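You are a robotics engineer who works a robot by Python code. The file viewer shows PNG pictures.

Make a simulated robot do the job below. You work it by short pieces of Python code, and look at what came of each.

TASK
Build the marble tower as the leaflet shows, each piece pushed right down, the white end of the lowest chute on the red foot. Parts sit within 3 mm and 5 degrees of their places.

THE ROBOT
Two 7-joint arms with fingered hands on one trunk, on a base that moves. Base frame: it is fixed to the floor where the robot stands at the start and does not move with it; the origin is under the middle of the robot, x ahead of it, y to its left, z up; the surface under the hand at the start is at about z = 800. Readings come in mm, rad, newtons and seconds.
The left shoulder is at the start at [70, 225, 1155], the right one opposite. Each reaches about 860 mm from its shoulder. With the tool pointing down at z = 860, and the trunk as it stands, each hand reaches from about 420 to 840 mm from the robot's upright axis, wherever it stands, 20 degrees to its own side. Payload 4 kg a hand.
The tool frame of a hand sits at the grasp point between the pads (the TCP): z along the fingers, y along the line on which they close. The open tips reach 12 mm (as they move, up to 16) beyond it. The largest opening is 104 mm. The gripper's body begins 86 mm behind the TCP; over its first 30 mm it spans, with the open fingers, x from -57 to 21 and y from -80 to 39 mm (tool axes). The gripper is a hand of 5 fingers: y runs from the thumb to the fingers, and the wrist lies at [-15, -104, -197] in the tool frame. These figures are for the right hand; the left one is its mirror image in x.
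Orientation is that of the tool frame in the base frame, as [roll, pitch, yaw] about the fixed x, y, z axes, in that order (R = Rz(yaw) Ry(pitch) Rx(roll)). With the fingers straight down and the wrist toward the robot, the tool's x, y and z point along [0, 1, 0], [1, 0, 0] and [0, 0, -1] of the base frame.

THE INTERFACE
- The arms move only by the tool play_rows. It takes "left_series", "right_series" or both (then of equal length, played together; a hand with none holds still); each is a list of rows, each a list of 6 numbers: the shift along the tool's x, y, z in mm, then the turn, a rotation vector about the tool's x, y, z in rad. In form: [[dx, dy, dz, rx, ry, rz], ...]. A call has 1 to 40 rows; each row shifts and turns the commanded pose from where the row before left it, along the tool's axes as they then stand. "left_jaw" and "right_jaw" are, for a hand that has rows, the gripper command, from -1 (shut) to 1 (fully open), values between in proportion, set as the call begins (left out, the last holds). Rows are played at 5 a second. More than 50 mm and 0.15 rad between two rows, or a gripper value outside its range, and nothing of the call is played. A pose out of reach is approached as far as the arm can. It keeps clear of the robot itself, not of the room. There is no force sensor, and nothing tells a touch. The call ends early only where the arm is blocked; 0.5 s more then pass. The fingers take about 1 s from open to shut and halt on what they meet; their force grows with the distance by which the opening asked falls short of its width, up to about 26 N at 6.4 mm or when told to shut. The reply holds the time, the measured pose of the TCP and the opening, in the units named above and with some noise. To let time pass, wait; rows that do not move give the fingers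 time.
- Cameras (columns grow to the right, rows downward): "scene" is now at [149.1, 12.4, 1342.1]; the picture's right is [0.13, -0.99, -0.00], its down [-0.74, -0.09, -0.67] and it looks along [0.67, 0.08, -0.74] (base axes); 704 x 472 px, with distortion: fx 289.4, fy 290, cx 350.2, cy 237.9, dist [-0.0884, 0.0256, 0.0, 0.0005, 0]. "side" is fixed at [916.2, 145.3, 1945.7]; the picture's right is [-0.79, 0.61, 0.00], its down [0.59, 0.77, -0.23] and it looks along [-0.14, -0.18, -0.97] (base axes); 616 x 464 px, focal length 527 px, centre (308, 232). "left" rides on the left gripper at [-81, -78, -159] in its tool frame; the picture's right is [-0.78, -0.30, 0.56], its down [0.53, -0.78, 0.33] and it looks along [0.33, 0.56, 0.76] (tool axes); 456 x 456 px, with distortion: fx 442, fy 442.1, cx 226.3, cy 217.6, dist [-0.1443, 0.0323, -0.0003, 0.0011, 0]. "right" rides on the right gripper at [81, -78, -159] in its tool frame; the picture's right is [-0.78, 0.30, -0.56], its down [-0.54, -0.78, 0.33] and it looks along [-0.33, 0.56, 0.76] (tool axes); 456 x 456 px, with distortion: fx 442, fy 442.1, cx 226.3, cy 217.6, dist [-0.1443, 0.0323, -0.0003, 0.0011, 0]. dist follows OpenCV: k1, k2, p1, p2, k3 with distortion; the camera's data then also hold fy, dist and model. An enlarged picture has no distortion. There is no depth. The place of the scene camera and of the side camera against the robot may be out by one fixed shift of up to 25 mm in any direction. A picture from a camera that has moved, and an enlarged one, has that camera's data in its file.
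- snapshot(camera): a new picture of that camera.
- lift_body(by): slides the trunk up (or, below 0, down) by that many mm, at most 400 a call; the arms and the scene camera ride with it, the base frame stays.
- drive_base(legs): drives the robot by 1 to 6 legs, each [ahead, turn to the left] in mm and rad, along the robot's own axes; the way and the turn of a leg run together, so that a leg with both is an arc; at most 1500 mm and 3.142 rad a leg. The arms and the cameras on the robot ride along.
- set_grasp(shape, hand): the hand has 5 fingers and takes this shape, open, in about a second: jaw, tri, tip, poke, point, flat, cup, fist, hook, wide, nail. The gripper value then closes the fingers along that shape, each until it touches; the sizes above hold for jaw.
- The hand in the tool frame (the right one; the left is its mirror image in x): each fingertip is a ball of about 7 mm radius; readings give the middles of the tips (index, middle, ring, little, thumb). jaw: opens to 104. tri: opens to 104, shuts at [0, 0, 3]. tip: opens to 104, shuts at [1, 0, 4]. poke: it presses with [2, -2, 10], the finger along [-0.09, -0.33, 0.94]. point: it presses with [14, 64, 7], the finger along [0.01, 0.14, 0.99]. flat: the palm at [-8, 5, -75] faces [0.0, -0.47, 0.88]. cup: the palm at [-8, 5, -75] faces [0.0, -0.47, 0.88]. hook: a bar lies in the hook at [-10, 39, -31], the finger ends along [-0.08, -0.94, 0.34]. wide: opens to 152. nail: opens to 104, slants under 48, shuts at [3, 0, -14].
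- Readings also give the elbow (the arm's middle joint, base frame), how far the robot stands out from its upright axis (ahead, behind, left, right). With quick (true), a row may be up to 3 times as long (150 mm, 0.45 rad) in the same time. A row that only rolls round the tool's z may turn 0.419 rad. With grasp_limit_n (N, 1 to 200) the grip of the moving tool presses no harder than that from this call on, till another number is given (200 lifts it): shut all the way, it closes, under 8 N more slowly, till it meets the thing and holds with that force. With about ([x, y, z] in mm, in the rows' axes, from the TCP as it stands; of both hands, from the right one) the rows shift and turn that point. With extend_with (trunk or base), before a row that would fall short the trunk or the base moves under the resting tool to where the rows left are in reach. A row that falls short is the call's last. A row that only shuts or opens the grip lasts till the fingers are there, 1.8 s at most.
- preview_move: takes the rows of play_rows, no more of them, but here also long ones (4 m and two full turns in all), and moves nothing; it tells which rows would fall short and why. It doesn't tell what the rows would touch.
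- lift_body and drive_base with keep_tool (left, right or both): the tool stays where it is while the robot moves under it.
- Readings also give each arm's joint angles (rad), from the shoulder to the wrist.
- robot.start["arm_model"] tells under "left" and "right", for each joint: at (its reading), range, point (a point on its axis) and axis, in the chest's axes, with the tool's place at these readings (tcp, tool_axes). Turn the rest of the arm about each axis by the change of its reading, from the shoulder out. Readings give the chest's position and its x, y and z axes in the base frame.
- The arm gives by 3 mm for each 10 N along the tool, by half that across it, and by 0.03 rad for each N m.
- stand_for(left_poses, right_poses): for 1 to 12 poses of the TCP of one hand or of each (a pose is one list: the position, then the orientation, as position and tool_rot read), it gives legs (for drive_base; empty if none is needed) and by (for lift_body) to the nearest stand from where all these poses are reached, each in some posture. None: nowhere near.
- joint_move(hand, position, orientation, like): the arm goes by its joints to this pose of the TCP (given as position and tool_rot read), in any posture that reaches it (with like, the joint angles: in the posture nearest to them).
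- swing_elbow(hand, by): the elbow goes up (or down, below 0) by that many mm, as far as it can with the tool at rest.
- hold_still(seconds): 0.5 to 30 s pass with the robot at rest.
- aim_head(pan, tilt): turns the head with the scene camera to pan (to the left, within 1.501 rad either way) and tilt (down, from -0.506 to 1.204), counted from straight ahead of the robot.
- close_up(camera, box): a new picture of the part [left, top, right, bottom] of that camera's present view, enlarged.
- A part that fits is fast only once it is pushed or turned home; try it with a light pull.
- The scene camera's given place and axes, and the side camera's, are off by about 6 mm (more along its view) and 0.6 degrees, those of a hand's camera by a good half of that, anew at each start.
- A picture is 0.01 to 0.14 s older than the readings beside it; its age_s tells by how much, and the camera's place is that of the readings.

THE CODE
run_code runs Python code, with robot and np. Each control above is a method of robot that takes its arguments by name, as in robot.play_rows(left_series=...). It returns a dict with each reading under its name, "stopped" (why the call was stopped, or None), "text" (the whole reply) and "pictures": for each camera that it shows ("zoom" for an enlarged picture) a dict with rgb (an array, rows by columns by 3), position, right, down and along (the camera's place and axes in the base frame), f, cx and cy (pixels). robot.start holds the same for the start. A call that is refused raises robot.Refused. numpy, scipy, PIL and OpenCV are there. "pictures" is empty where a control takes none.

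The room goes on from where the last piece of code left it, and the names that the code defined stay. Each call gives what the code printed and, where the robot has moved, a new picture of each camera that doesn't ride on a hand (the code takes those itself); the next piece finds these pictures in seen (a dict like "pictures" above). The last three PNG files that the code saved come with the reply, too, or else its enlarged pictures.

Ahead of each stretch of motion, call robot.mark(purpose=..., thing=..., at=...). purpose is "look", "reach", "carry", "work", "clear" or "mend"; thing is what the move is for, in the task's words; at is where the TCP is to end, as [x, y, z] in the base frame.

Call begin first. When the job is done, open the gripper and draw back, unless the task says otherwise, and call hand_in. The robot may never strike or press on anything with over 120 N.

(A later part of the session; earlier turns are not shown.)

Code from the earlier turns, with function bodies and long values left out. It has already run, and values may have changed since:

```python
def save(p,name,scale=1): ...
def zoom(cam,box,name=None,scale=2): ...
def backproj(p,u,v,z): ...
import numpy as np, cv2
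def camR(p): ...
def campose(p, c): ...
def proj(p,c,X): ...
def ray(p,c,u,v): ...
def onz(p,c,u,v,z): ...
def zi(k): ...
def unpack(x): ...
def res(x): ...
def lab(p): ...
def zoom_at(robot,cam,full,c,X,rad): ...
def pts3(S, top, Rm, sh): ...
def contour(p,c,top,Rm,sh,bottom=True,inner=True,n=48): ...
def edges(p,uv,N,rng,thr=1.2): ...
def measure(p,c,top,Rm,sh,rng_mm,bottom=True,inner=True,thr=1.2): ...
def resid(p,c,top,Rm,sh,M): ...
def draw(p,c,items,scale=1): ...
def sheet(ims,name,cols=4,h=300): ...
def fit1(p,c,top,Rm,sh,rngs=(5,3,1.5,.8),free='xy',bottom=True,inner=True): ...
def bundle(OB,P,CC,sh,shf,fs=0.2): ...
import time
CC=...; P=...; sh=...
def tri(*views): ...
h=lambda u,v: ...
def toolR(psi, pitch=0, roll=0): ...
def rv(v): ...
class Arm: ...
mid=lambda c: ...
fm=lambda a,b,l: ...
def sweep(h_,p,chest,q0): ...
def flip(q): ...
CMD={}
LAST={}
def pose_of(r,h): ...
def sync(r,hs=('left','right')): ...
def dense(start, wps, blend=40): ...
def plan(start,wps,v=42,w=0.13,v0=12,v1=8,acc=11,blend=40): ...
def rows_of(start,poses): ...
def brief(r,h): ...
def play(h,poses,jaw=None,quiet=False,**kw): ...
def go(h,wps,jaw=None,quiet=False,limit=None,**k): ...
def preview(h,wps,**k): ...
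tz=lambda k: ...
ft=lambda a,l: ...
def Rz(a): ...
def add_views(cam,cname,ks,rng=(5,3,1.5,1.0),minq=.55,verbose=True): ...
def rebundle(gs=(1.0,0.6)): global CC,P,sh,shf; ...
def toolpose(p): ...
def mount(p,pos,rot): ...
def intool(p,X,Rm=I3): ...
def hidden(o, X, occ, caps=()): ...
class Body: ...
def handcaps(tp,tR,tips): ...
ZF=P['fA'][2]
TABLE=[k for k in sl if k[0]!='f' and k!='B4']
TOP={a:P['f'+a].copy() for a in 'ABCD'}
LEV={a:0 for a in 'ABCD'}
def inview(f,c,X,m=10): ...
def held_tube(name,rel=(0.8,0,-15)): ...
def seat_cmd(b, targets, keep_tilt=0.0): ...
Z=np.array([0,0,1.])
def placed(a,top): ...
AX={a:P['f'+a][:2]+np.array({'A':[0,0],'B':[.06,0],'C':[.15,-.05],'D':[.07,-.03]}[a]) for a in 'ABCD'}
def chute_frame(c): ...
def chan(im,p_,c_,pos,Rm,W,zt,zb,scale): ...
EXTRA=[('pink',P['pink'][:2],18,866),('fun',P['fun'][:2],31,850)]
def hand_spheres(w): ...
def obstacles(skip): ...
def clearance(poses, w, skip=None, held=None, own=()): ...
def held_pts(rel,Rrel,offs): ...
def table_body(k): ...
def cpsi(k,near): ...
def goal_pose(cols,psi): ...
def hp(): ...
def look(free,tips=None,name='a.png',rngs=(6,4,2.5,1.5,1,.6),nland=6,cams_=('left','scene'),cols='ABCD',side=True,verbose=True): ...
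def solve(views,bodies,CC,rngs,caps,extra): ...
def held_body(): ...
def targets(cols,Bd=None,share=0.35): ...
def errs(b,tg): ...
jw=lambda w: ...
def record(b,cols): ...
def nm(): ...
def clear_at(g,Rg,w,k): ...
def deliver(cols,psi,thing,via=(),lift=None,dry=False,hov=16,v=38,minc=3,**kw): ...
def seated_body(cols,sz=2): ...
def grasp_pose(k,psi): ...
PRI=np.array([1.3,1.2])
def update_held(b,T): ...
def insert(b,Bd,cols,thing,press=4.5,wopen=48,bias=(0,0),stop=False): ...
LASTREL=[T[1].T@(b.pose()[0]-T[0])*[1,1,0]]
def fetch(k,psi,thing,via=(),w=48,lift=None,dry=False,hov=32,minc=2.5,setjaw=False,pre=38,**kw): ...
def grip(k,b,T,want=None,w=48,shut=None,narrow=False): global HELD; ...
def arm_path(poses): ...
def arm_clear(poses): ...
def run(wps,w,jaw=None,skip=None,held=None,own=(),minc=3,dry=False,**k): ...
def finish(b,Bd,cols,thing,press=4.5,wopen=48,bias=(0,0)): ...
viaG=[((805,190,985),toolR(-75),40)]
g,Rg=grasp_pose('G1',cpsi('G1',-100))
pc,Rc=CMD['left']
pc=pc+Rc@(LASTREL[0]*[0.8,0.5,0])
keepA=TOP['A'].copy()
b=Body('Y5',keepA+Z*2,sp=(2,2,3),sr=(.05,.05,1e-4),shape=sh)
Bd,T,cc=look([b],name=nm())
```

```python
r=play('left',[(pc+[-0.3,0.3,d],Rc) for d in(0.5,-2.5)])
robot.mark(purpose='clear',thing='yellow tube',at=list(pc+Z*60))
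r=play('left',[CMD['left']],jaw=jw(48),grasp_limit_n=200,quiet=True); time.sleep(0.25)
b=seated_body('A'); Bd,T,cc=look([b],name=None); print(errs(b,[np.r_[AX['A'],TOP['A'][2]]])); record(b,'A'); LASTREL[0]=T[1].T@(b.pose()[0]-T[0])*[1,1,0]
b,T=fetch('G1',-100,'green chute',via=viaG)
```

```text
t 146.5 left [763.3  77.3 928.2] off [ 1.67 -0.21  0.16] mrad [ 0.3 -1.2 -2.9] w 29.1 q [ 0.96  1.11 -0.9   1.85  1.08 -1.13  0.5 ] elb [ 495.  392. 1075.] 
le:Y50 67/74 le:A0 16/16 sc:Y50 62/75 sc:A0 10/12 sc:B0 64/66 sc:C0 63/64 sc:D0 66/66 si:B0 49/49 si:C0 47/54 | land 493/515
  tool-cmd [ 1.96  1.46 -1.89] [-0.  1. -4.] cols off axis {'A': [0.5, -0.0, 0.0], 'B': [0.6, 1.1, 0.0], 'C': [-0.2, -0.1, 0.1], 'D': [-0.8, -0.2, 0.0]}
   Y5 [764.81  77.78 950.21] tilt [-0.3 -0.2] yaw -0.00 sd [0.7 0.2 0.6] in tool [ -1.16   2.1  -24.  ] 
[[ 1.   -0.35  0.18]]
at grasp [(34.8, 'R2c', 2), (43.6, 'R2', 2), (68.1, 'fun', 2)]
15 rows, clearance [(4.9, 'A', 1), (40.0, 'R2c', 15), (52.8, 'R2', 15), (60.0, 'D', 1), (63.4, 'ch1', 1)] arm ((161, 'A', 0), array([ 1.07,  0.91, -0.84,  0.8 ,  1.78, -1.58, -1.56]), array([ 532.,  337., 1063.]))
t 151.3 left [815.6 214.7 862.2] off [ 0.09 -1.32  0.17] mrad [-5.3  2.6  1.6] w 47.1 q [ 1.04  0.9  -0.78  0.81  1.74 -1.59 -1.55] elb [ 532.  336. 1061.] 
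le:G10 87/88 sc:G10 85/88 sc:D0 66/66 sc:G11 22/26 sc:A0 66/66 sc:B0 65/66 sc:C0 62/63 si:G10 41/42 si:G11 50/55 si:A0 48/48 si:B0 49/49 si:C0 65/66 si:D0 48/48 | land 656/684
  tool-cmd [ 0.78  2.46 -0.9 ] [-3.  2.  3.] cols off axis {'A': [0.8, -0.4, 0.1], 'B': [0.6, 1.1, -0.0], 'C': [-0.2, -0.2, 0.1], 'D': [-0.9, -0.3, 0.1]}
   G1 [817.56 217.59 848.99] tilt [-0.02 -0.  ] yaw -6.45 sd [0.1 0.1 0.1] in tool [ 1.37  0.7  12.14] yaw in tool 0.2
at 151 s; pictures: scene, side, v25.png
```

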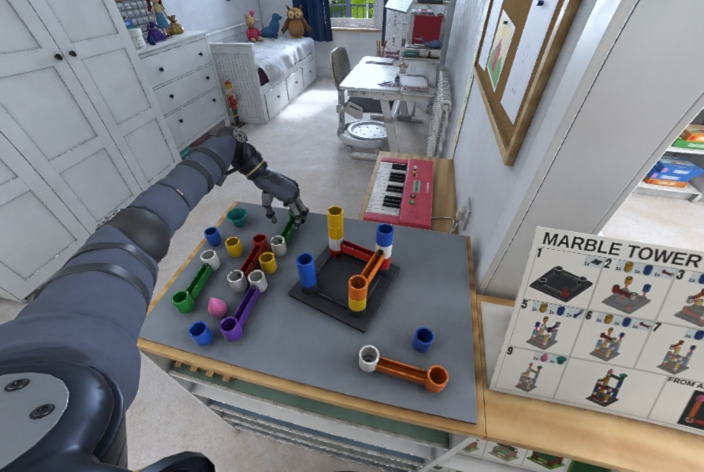

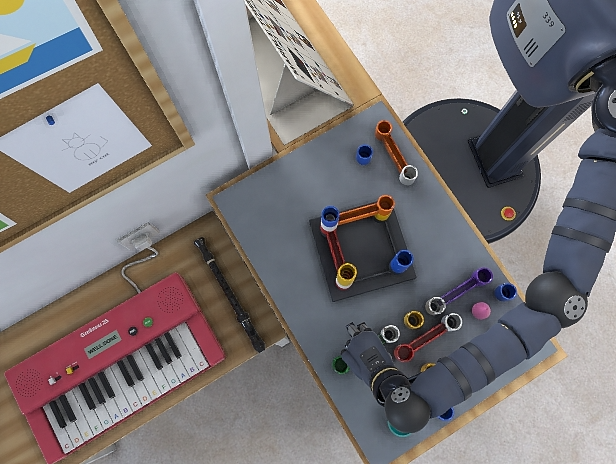

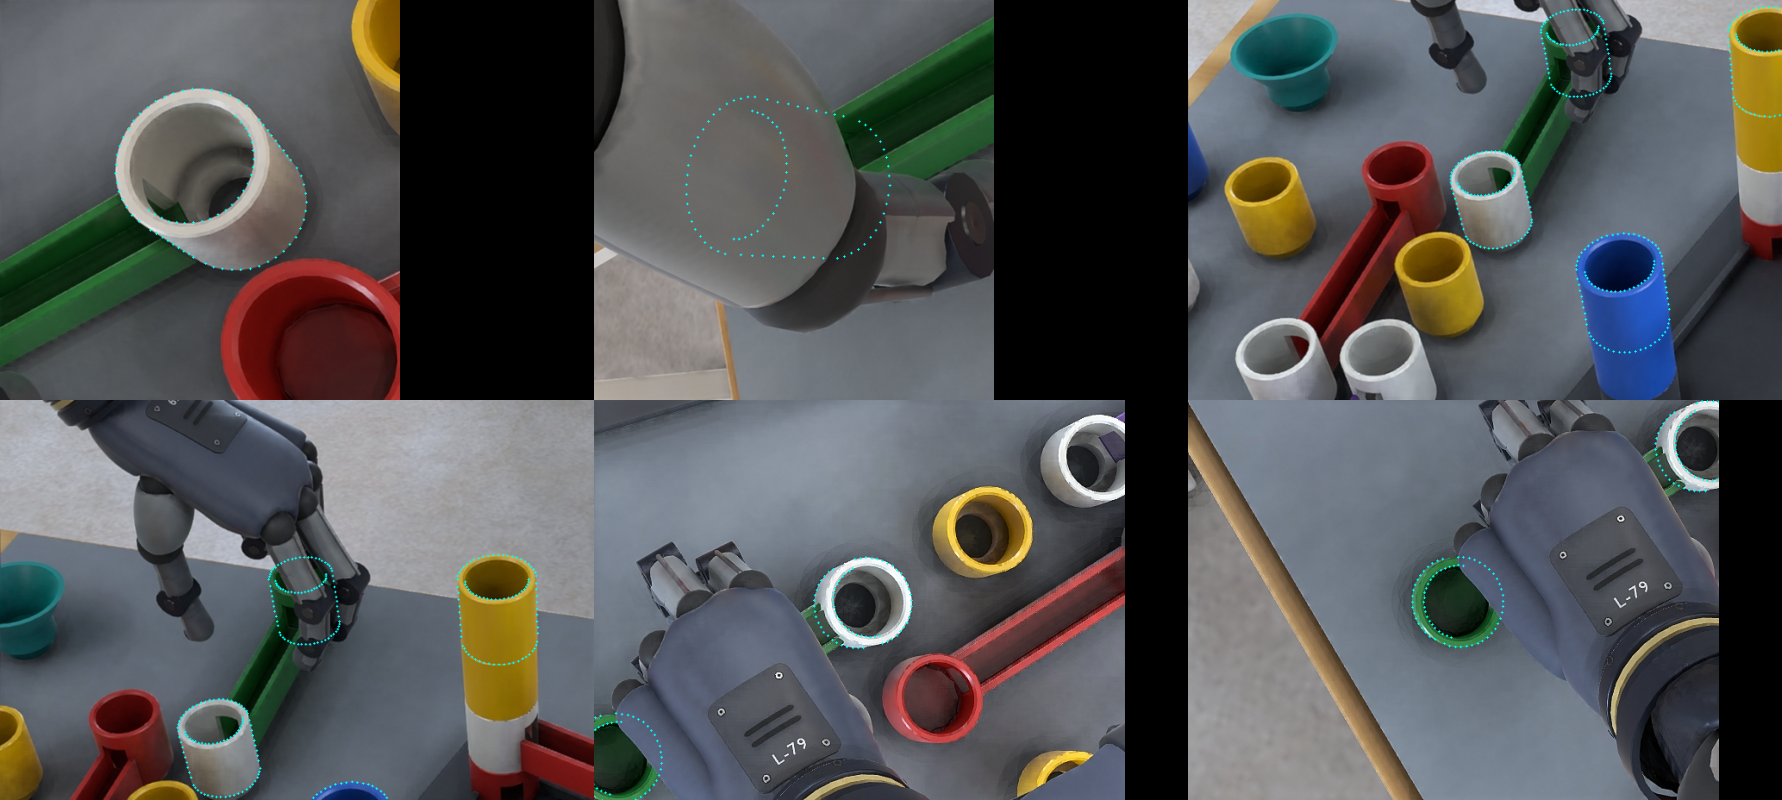

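```python
grip('G1',b,T,w=36,narrow=True,want=(0,0,-22))
viaC=[((740,175,1000),toolR(-65),50)]
deliver('CD',None,'green chute',lift=940,via=viaC,dry=True,v=34)
```

```text
grip clearance [(37.1, 'R2c', 3), (45.6, 'R2', 3), (70.7, 'fun', 3)]
t 153.6 left [816.1 215.3 828.6] off [-0.42 -0.46  0.71] mrad [-3.5  1.4 -3.4] w 13.4 q [ 1.04  0.87 -0.85  0.73  1.78 -1.54 -1.63] elb [ 534.  326. 1051.] 
  tips [[-9.1, 12.9, 3.3], [8.3, 13.7, 4.7], [0.5, -15.7, 2.5]]
17 rows, clearance [(10.0, 'held:C', 17), (10.0, 'held:D', 17), (13.9, 'held:R2c', 1), (21.9, 'held:R2', 1), (22.8, 'held:Y3', 1)] arm ((182, 'D', 0), array([ 0.95,  1.23, -0.92,  2.38,  0.92, -1.41,  1.03]), array([ 470.,  418., 1091.]))
at 154 s; pictures: scene, side
```

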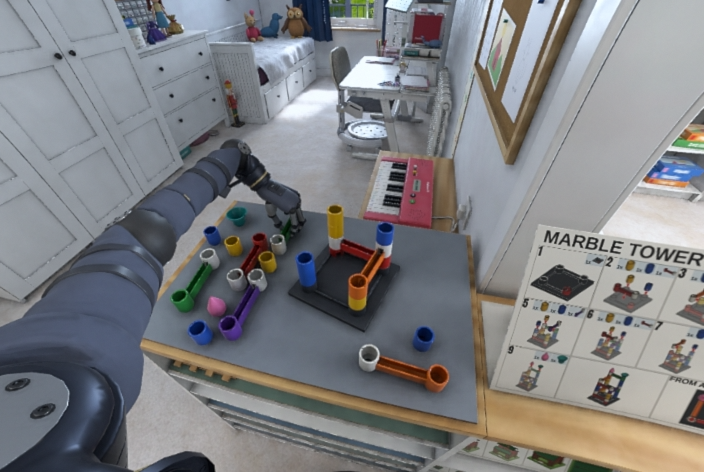

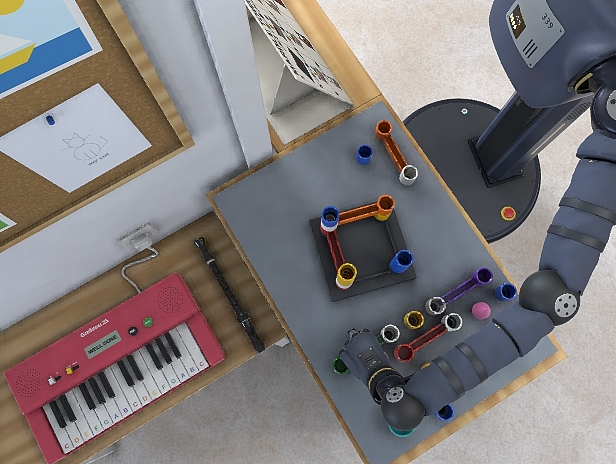

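```python
b,Bd=deliver('CD',None,'green chute',lift=940,via=viaC,v=34)
```

```text
17 rows, clearance [(10.0, 'held:C', 17), (10.0, 'held:D', 17), (13.9, 'held:R2c', 1), (21.9, 'held:R2', 1), (22.8, 'held:Y3', 1)] arm ((182, 'D', 0), array([ 0.95,  1.23, -0.92,  2.38,  0.92, -1.41,  1.03]), array([ 470.,  418., 1091.]))
t 157.4 left [630.7  66.2 947.1] off [2.25 0.18 0.07] mrad [-4.4 -1.  -9.4] w 14.1 q [ 0.9   1.23 -0.87  2.37  0.92 -1.4   1.  ] elb [ 468.  419. 1086.] 
le:G10 88/88 le:C0 37/37 le:B0 67/67 sc:G10 79/84 sc:C0 38/43 sc:G11 19/20 sc:D0 34/34 sc:B0 66/66 si:G10 53/55 si:C0 22/23 si:G11 33/58 si:A0 47/49 si:B0 48/48 | land 669/682
  tool-cmd [ 2.08  1.7  -2.15] [-3.  0. -8.] cols off axis {'A': [0.8, -0.4, -0.0], 'B': [0.7, 1.2, 0.1], 'C': [-0.1, -0.1, 0.1], 'D': [-0.8, -0.3, 0.0]}
   G1 [630.47  69.09 967.93] tilt [0.84 0.47] yaw 67.38 sd [0.1 0.1 0.2] in tool [  1.17  -0.55 -23.06] yaw in tool 0.1
[[-0.43  2.13 18.6 ]
 [ 1.14  1.14 17.1 ]]
at 157 s; pictures: scene, side, v26.png
```

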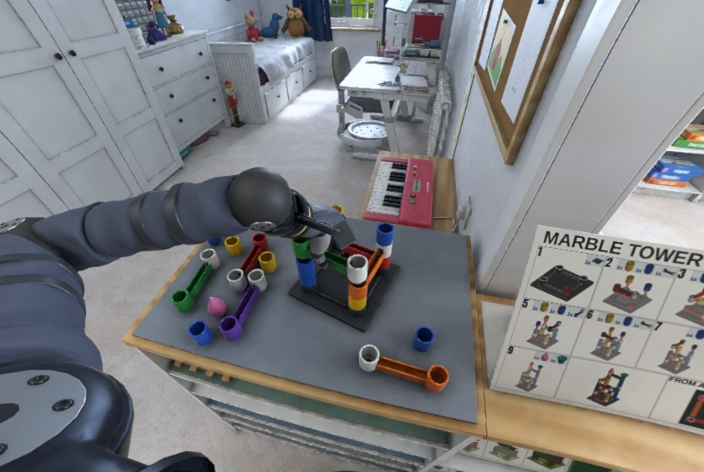

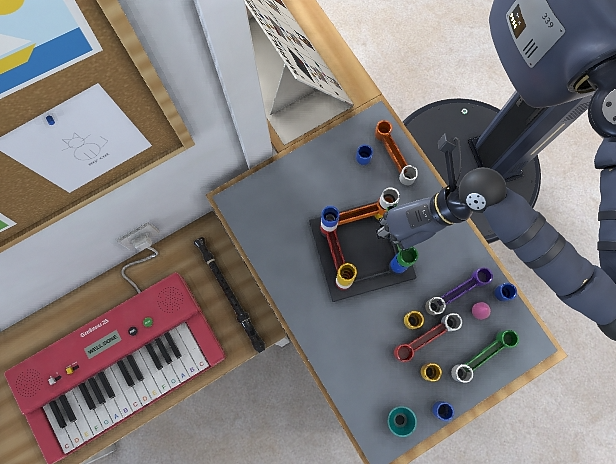

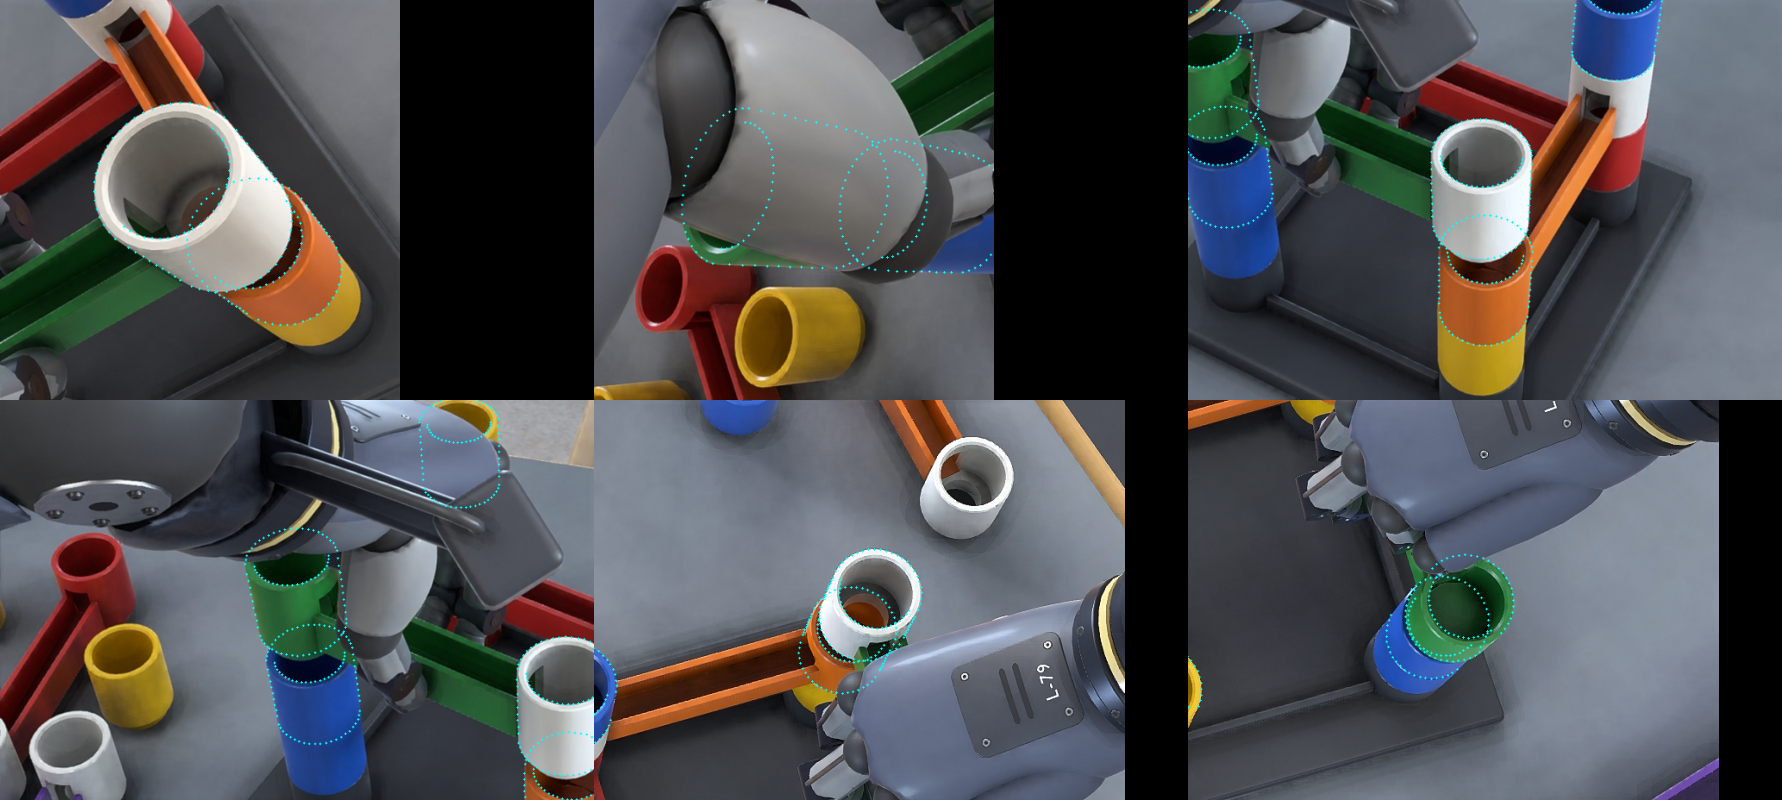

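```python
def insert(b,Bd,cols,thing,press=4.5,wopen=48,bias=(0,0),stop=False):
    tg=targets(cols,Bd); ps,Rs=seat_cmd(b,tg); e=errs(b,tg); ps[:2]-=0.6*(PRI-HELD['off'][:2]); ps[2]-=0.6*(-2.3-HELD['off'][2])
    assert min(b.each)>25 and np.abs(e[:,:2]).max()<9,('bad fit',b.each,e)
    robot.mark(purpose='work',thing=thing,at=list(ps))
    go('left',[(ps+Z*11.5,Rs,2),(ps+Z*3.8,Rs)],v=8,w=0.04,v0=4,v1=3,quiet=True); time.sleep(0.25)
    b=held_body(); Bd,T,cc=look([b],name=nm() if stop else None); update_held(b,T); tg=targets(cols,Bd); e=errs(b,tg); print('  in socket',e.round(2).tolist())
    LASTB[:]=[b,Bd]
    assert np.abs(e[:,:2]).max()<2.6 and e[:,2].max()<7,('not in',e)
    if stop: return b,Bd
    return finish(b,Bd,cols,thing,press,wopen,bias)
LASTB=[]
b,Bd,T=insert(b,Bd,'CD','green chute')
for psi in(-20,-35,-50,-65,-80): print('B3',psi,clear_at(*grasp_pose('B3',psi),48,'B3'))
for psi in(-75,-60,-50,-40,-25,0,30,40): print('Y3',psi,clear_at(*grasp_pose('Y3',psi),44,'Y3'))
for psi in(-96.5,83.5): print('P',psi,clear_at(*grasp_pose('P',psi),34,'P'))
```

```text
le:G10 87/88 le:C0 16/17 le:B0 67/67 sc:G10 87/88 sc:C0 24/25 sc:G11 20/21 sc:D0 15/17 sc:B0 66/66 si:G10 54/54 si:C0 7/7 si:G11 25/56 si:A0 48/49 si:B0 48/48 | land 671/682
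  tool-cmd [ 1.2   1.14 -1.44] [-1. -1. -7.] cols off axis {'A': [0.8, -0.4, -0.0], 'B': [0.7, 1.2, 0.1], 'C': [-0.3, -0.1, -0.0], 'D': [-1.0, -0.3, -0.0]}
   G1 [629.15  66.78 954.63] tilt [-0.03 -0.16] yaw 68.33 sd [0.1 0.1 0.2] in tool [  1.16  -0.55 -23.04] yaw in tool 0.1
  in socket [[-0.23, -0.16, 4.48], [-0.5, -0.37, 4.77]]
t 159.5 left [630.3  65.2 927.5] off [1.6  0.43 3.6 ] mrad [ -3.9 -10.3  -4.3] w 14.6 q [ 0.89  1.22 -0.94  2.38  0.82 -1.38  1.05] elb [ 469.  417. 1080.] 
le:G10 84/84 le:C0 17/17 le:B0 58/58 sc:G10 88/88 sc:C0 13/16 sc:G11 17/17 sc:D0 8/8 sc:B0 66/66 si:G10 53/53 si:G11 32/58 si:A0 48/48 si:B0 48/48 | land 660/671
  tool-cmd [ 2.04  1.32 -2.2 ] [-1. -1. -6.] cols off axis {'A': [0.8, -0.4, -0.0], 'B': [0.7, 1.2, 0.1], 'C': [-0.2, -0.0, 0.0], 'D': [-0.8, -0.5, -0.0]}
   G1 [630.41  67.09 950.32] tilt [0.07 0.01] yaw 68.37 sd [0.1 0.1 0.2] in tool [  1.17  -0.33 -28.61] yaw in tool 0.1
  RESULT off axis [[0.92, -0.03, 0.33], [0.32, -0.27, 0.25]]
B3 -20 [(13.3, 'O2', 2), (18.0, 'O2c', 2), (59.9, 'O2w', 2)]
B3 -35 [(15.5, 'O2', 2), (27.9, 'O2c', 2), (51.4, 'O2w', 2)]
B3 -50 [(19.7, 'O2', 2), (38.2, 'O2c', 2), (45.6, 'O2w', 2)]
B3 -65 [(26.2, 'O2', 2), (39.1, 'C', 2), (43.4, 'O2w', 2)]
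B3 -80 [(33.2, 'C', 2), (34.4, 'O2', 2), (43.9, 'O2c', 2)]
Y3 -75 [(1.3, 'R2', 2), (24.5, 'R2w', 2), (25.4, 'Pw', 2)]
Y3 -60 [(4.5, 'R2', 2), (16.2, 'Pw', 2), (17.6, 'R2w', 2)]
Y3 -50 [(7.8, 'R2', 2), (9.6, 'Pw', 2), (14.9, 'R2w', 2)]
Y3 -40 [(3.2, 'Pw', 2), (11.8, 'R2', 2), (14.3, 'R2w', 2)]
Y3 -25 [(-5.5, 'Pw', 2), (9.1, 'P', 2), (17.3, 'R2w', 2)]
Y3 0 [(-9.0, 'Pw', 2), (6.5, 'P', 2), (11.8, 'R2c', 2)]
Y3 30 [(4.2, 'R2', 2), (5.8, 'Pw', 2), (9.1, 'R2c', 2)]
Y3 40 [(1.5, 'R2', 2), (8.3, 'R2c', 2), (12.3, 'Pw', 2)]
P -96.5 [(-2.0, 'pink', 2), (26.0, 'R2w', 2), (35.6, 'R2', 2)]
P 83.5 [(-7.6, 'pink', 2), (15.5, 'R2w', 2), (21.3, 'D', 2)]
at 161 s; pictures: scene, side, v27.png
```

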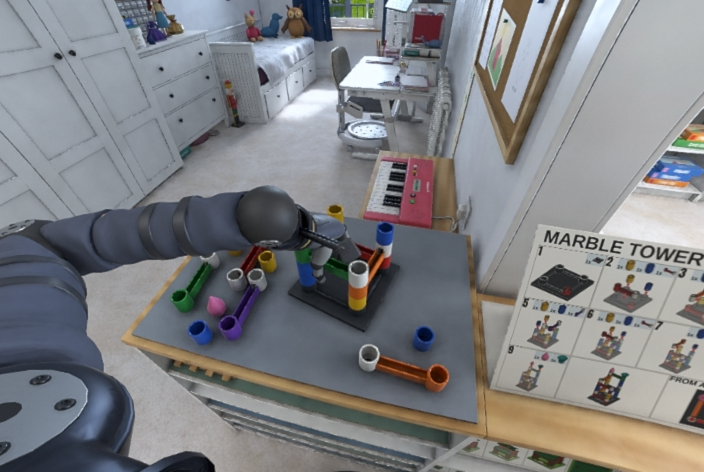

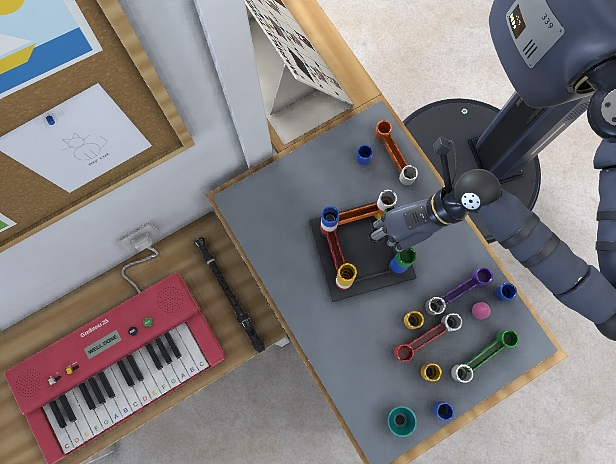

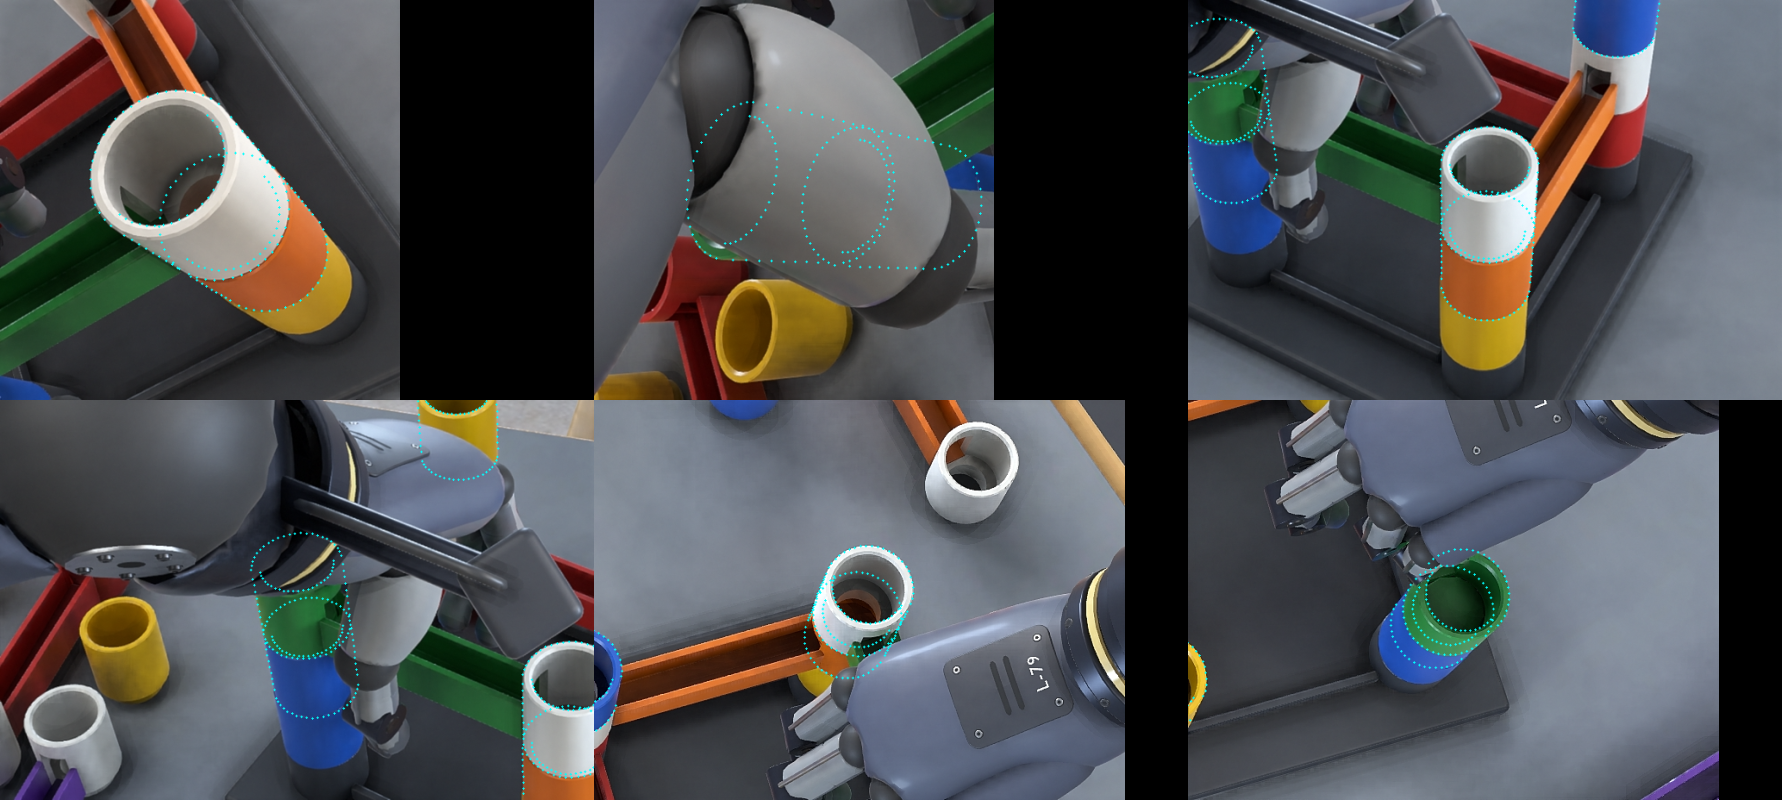

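```python
robot.mark(purpose='clear',thing='green chute',at=list(CMD['left'][0]+Z*100))
r=robot.lift_body(by=100); LAST['r']=r
CMD['left']=(CMD['left'][0]+Z*100,CMD['left'][1]); CMD['right']=pose_of(r,'right'); brief(r,'left'); print(r['chest position'],r['right_position'])
time.sleep(0.3)
Bd,T,cc=look([],name=None); CC['scene']=cc['scene'].copy()
F={c:robot.snapshot(camera=c)['pictures'][c] for c in('side','scene')}
ZZ={}
for k in('pink','fun'):
    for c in F: ZZ[k,c]=zoom_at(robot,c,F[c],CC[c],np.r_[P[k][:2],830],40)
save(ZZ['pink','scene'],'p1.png',2); save(ZZ['fun','side'],'p2.png',2); save(ZZ['pink','side'],'p3.png',2)
```

```text
t 163.1 left [ 630.9   65.4 1022.1] off [ 2.2   0.63 -1.8 ] mrad [-0.1 -3.2 -5.2] w 48.0 q [ 0.88  1.22 -0.95  2.37  0.81 -1.38  1.05] elb [ 468.  417. 1180.] 
[123.2, -21.2, 1253.3] [373.2, -498.5, 1064.8]
le:B0 66/66 le:C0 66/67 le:D0 25/25 sc:A0 5/10 sc:B0 66/66 sc:C0 64/65 sc:D0 39/39 si:A0 48/48 si:B0 49/49 si:C0 40/41 si:D0 48/48 | land 613/649
  tool-cmd [ 2.08  1.68 -2.92] [-0. -2. -5.] cols off axis {'A': [0.8, -0.4, -0.0], 'B': [0.6, 1.2, -0.0], 'C': [1.0, -0.1, 0.2], 'D': [0.5, 0.1, -0.0]}
at 163 s; pictures: scene, side, p1.png, p2.png, p3.png
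```

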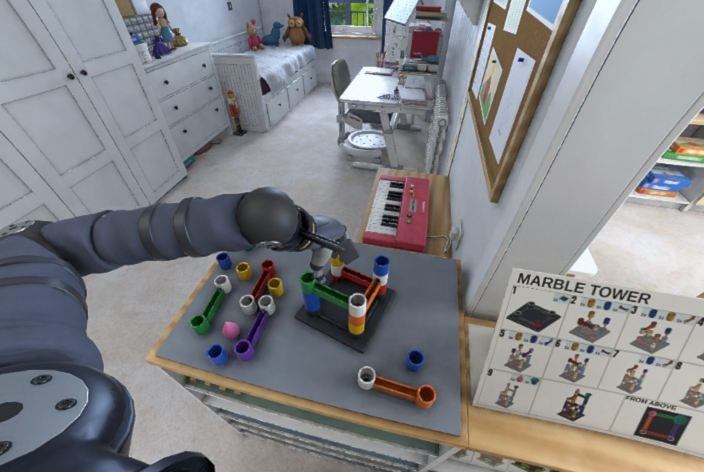

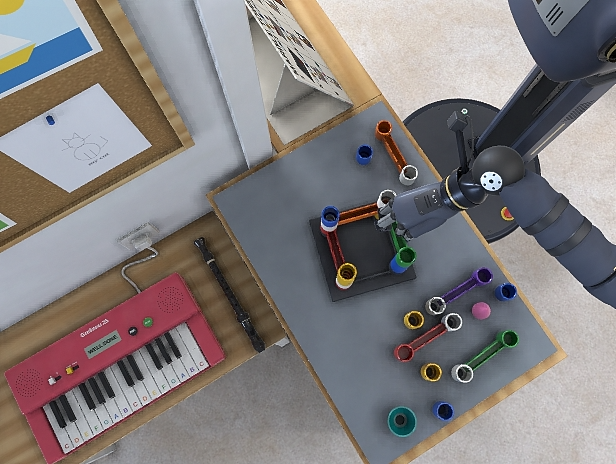

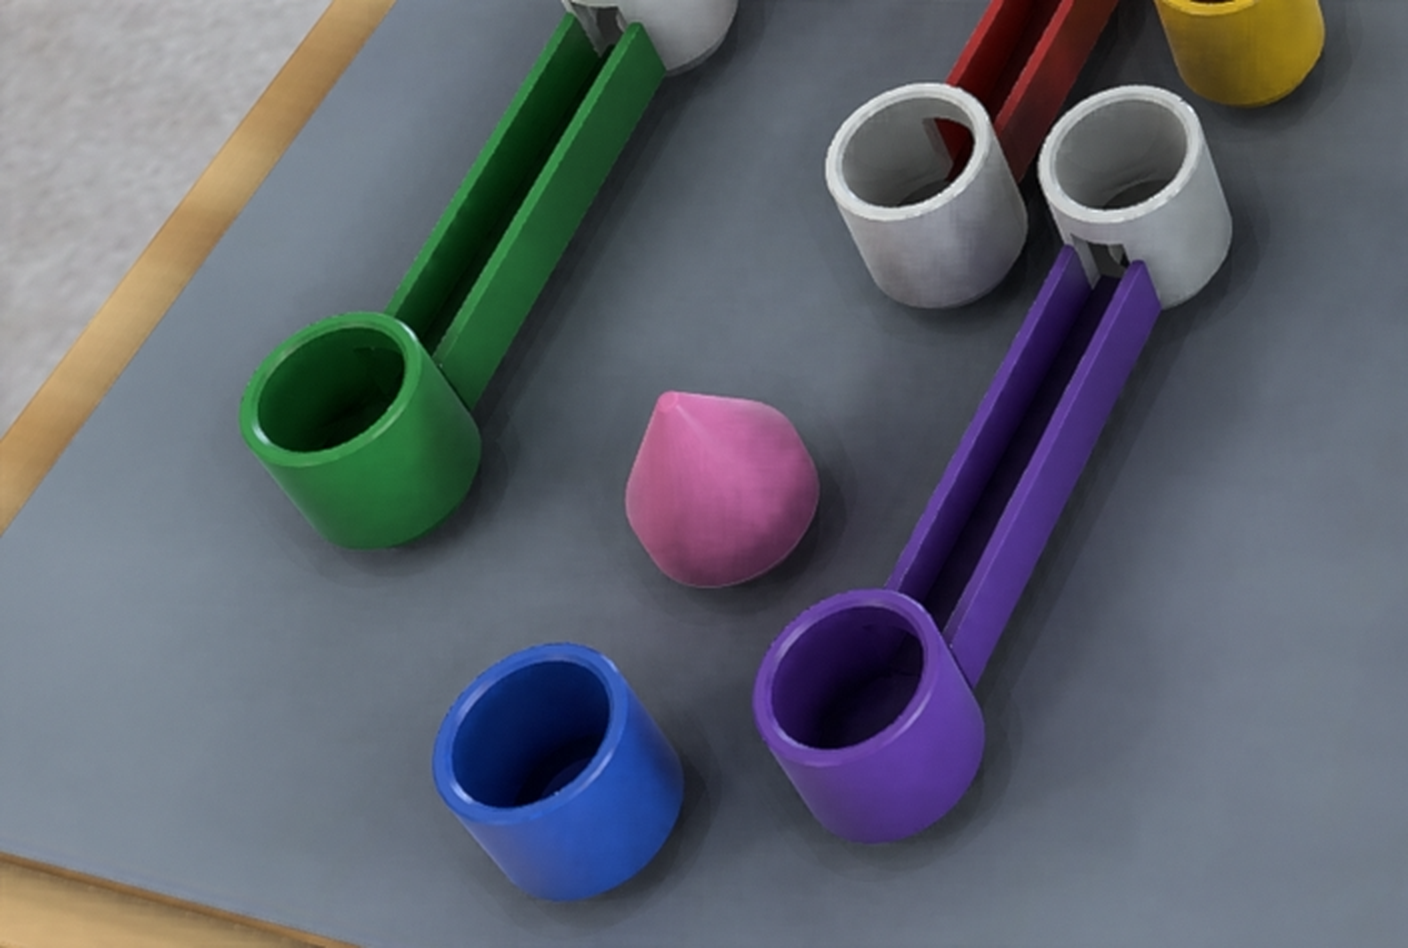

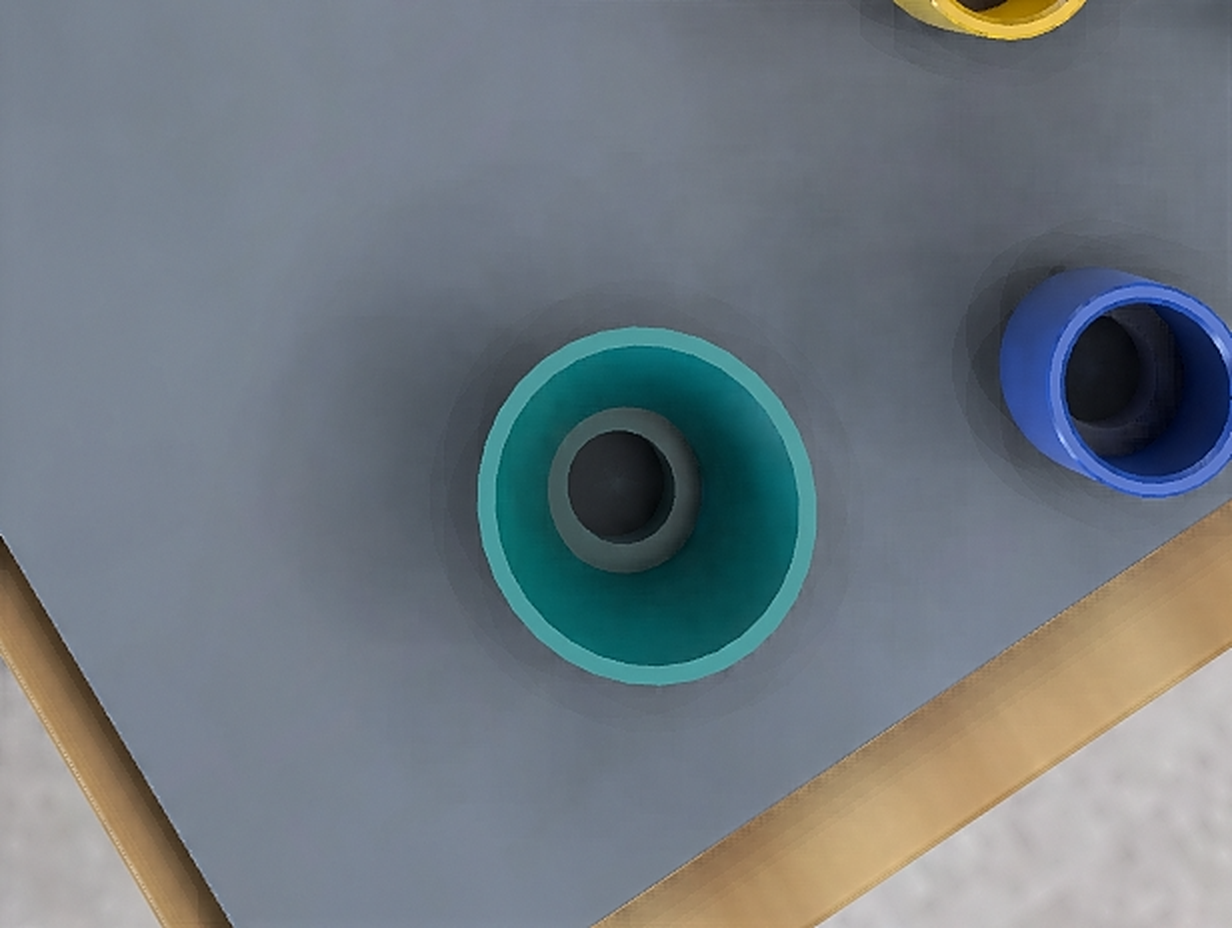

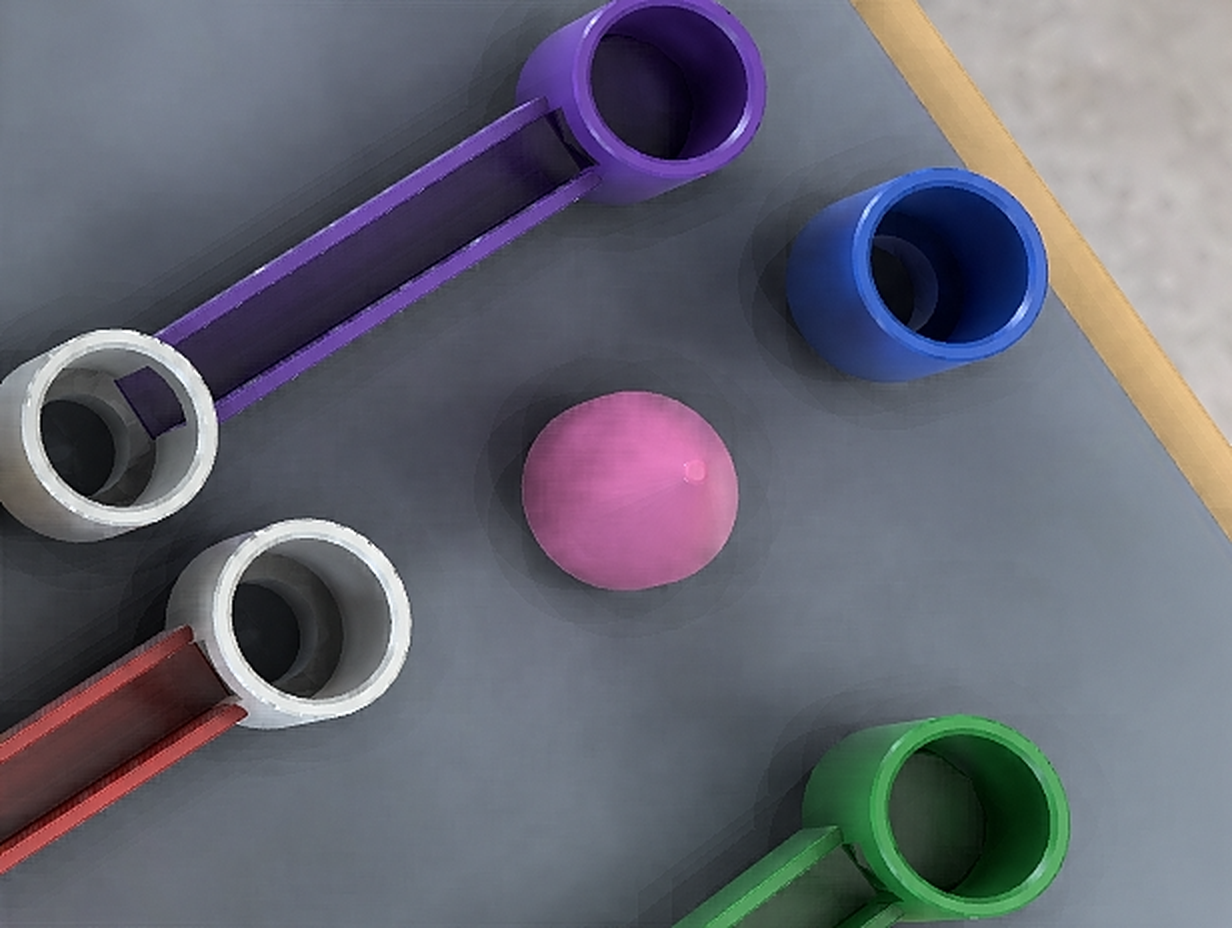

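```python
import inspect
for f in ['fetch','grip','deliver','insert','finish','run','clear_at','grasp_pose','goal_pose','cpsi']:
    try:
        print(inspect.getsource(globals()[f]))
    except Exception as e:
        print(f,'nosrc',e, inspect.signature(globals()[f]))
print(P); print(EXTRA); print(TABLE); print(LEV,TOP,CMD,LASTREL)
```

```text
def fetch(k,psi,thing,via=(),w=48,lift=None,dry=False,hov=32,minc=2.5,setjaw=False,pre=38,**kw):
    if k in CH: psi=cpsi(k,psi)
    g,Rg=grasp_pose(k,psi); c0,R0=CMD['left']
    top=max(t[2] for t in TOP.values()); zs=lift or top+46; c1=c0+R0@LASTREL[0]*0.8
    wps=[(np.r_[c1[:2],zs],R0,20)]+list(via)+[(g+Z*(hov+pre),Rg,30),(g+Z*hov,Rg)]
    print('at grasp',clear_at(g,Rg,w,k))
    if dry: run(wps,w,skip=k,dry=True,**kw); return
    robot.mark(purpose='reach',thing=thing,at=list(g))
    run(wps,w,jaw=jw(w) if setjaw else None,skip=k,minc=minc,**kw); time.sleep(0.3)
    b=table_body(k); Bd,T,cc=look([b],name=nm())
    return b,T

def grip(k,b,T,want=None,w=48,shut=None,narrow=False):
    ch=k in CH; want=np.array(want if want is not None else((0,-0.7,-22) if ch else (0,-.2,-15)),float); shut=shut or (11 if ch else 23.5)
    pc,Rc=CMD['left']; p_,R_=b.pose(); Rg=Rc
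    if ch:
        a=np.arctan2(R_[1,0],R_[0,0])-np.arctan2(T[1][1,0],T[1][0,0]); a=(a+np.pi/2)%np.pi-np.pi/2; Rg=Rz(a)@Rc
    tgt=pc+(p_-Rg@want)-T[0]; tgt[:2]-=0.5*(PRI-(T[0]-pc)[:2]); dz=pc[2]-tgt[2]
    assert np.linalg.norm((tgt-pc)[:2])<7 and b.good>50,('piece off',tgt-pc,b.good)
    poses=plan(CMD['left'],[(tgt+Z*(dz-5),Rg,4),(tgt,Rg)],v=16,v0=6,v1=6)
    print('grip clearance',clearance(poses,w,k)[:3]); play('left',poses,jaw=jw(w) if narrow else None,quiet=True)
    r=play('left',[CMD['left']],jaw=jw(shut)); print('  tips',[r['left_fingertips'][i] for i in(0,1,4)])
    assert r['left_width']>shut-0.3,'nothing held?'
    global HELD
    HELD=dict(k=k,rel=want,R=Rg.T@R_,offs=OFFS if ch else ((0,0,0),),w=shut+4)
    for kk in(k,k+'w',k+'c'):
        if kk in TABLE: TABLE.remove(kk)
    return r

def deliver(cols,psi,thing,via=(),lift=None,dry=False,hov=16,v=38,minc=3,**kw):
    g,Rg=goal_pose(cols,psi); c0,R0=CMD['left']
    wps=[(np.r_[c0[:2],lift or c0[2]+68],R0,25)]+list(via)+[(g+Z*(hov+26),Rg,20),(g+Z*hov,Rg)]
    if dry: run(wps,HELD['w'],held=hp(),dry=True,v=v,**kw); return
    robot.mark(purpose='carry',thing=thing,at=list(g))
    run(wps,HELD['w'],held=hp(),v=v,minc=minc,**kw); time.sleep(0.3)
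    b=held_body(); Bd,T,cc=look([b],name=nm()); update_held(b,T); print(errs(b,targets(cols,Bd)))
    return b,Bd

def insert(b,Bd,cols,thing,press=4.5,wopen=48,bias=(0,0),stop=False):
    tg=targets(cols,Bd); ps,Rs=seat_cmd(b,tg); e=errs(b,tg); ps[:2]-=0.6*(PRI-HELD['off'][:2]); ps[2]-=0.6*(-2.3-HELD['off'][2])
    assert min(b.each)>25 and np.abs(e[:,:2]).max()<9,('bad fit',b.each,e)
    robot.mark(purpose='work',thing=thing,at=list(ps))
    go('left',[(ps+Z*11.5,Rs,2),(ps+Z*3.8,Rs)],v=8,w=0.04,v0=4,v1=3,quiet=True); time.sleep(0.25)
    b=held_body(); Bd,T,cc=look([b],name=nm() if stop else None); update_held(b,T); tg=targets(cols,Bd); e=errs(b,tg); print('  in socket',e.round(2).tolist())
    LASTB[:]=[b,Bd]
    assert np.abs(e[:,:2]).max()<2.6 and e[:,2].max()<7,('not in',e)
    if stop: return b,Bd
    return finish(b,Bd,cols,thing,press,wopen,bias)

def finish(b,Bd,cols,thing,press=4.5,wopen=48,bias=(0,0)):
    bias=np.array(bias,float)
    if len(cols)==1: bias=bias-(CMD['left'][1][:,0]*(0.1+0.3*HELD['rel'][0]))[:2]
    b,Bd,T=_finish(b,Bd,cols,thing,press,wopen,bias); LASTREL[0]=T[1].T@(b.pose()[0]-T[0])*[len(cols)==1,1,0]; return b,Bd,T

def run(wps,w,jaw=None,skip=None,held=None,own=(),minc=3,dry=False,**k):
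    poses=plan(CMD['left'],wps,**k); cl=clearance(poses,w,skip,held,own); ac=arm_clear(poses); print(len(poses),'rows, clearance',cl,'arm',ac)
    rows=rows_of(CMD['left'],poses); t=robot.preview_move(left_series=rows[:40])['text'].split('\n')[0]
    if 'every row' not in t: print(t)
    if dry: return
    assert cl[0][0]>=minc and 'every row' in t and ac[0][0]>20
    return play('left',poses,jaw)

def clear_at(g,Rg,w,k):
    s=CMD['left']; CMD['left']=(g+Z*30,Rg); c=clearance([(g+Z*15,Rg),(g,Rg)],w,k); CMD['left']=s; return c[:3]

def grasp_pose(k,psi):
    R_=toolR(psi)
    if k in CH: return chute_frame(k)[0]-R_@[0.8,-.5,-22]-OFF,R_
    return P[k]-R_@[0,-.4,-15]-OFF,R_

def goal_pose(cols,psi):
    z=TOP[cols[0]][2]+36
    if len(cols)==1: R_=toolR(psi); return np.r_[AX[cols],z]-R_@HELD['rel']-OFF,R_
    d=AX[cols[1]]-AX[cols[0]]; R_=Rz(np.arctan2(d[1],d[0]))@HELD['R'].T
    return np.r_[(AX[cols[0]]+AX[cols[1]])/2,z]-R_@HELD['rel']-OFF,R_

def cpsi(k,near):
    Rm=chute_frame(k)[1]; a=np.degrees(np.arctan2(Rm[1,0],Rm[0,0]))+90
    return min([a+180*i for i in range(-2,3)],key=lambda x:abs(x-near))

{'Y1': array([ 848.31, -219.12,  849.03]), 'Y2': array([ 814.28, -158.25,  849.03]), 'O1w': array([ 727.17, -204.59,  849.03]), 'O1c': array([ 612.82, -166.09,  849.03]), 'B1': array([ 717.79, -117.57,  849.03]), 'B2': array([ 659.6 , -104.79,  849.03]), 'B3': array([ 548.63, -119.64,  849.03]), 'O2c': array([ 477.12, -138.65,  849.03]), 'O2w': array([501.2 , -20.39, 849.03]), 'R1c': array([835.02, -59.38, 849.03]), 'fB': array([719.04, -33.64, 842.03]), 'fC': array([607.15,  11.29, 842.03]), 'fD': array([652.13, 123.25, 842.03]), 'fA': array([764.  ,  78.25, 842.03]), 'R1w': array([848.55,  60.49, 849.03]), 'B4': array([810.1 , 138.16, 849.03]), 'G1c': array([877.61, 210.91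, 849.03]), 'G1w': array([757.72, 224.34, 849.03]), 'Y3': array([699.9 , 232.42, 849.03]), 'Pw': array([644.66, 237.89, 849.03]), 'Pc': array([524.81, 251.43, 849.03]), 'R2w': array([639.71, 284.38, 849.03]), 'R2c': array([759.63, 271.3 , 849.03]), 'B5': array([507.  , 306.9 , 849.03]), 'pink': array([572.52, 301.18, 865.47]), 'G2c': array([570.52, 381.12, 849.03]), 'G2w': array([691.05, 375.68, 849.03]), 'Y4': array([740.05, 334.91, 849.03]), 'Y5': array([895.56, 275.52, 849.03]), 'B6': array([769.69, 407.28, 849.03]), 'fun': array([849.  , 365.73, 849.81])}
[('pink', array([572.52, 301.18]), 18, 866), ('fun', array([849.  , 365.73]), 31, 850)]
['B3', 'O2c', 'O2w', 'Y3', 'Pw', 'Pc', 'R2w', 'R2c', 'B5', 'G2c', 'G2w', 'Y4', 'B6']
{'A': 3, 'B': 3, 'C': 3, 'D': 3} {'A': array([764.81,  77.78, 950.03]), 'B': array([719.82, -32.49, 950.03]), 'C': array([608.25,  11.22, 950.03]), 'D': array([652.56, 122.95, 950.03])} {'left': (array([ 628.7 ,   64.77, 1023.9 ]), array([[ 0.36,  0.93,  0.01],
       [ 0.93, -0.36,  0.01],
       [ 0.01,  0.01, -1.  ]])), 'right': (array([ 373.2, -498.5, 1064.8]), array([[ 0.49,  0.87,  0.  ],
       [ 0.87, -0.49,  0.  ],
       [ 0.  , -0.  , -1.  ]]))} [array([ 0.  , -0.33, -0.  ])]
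at 163 s; pictures: none, as the robot has not moved
```

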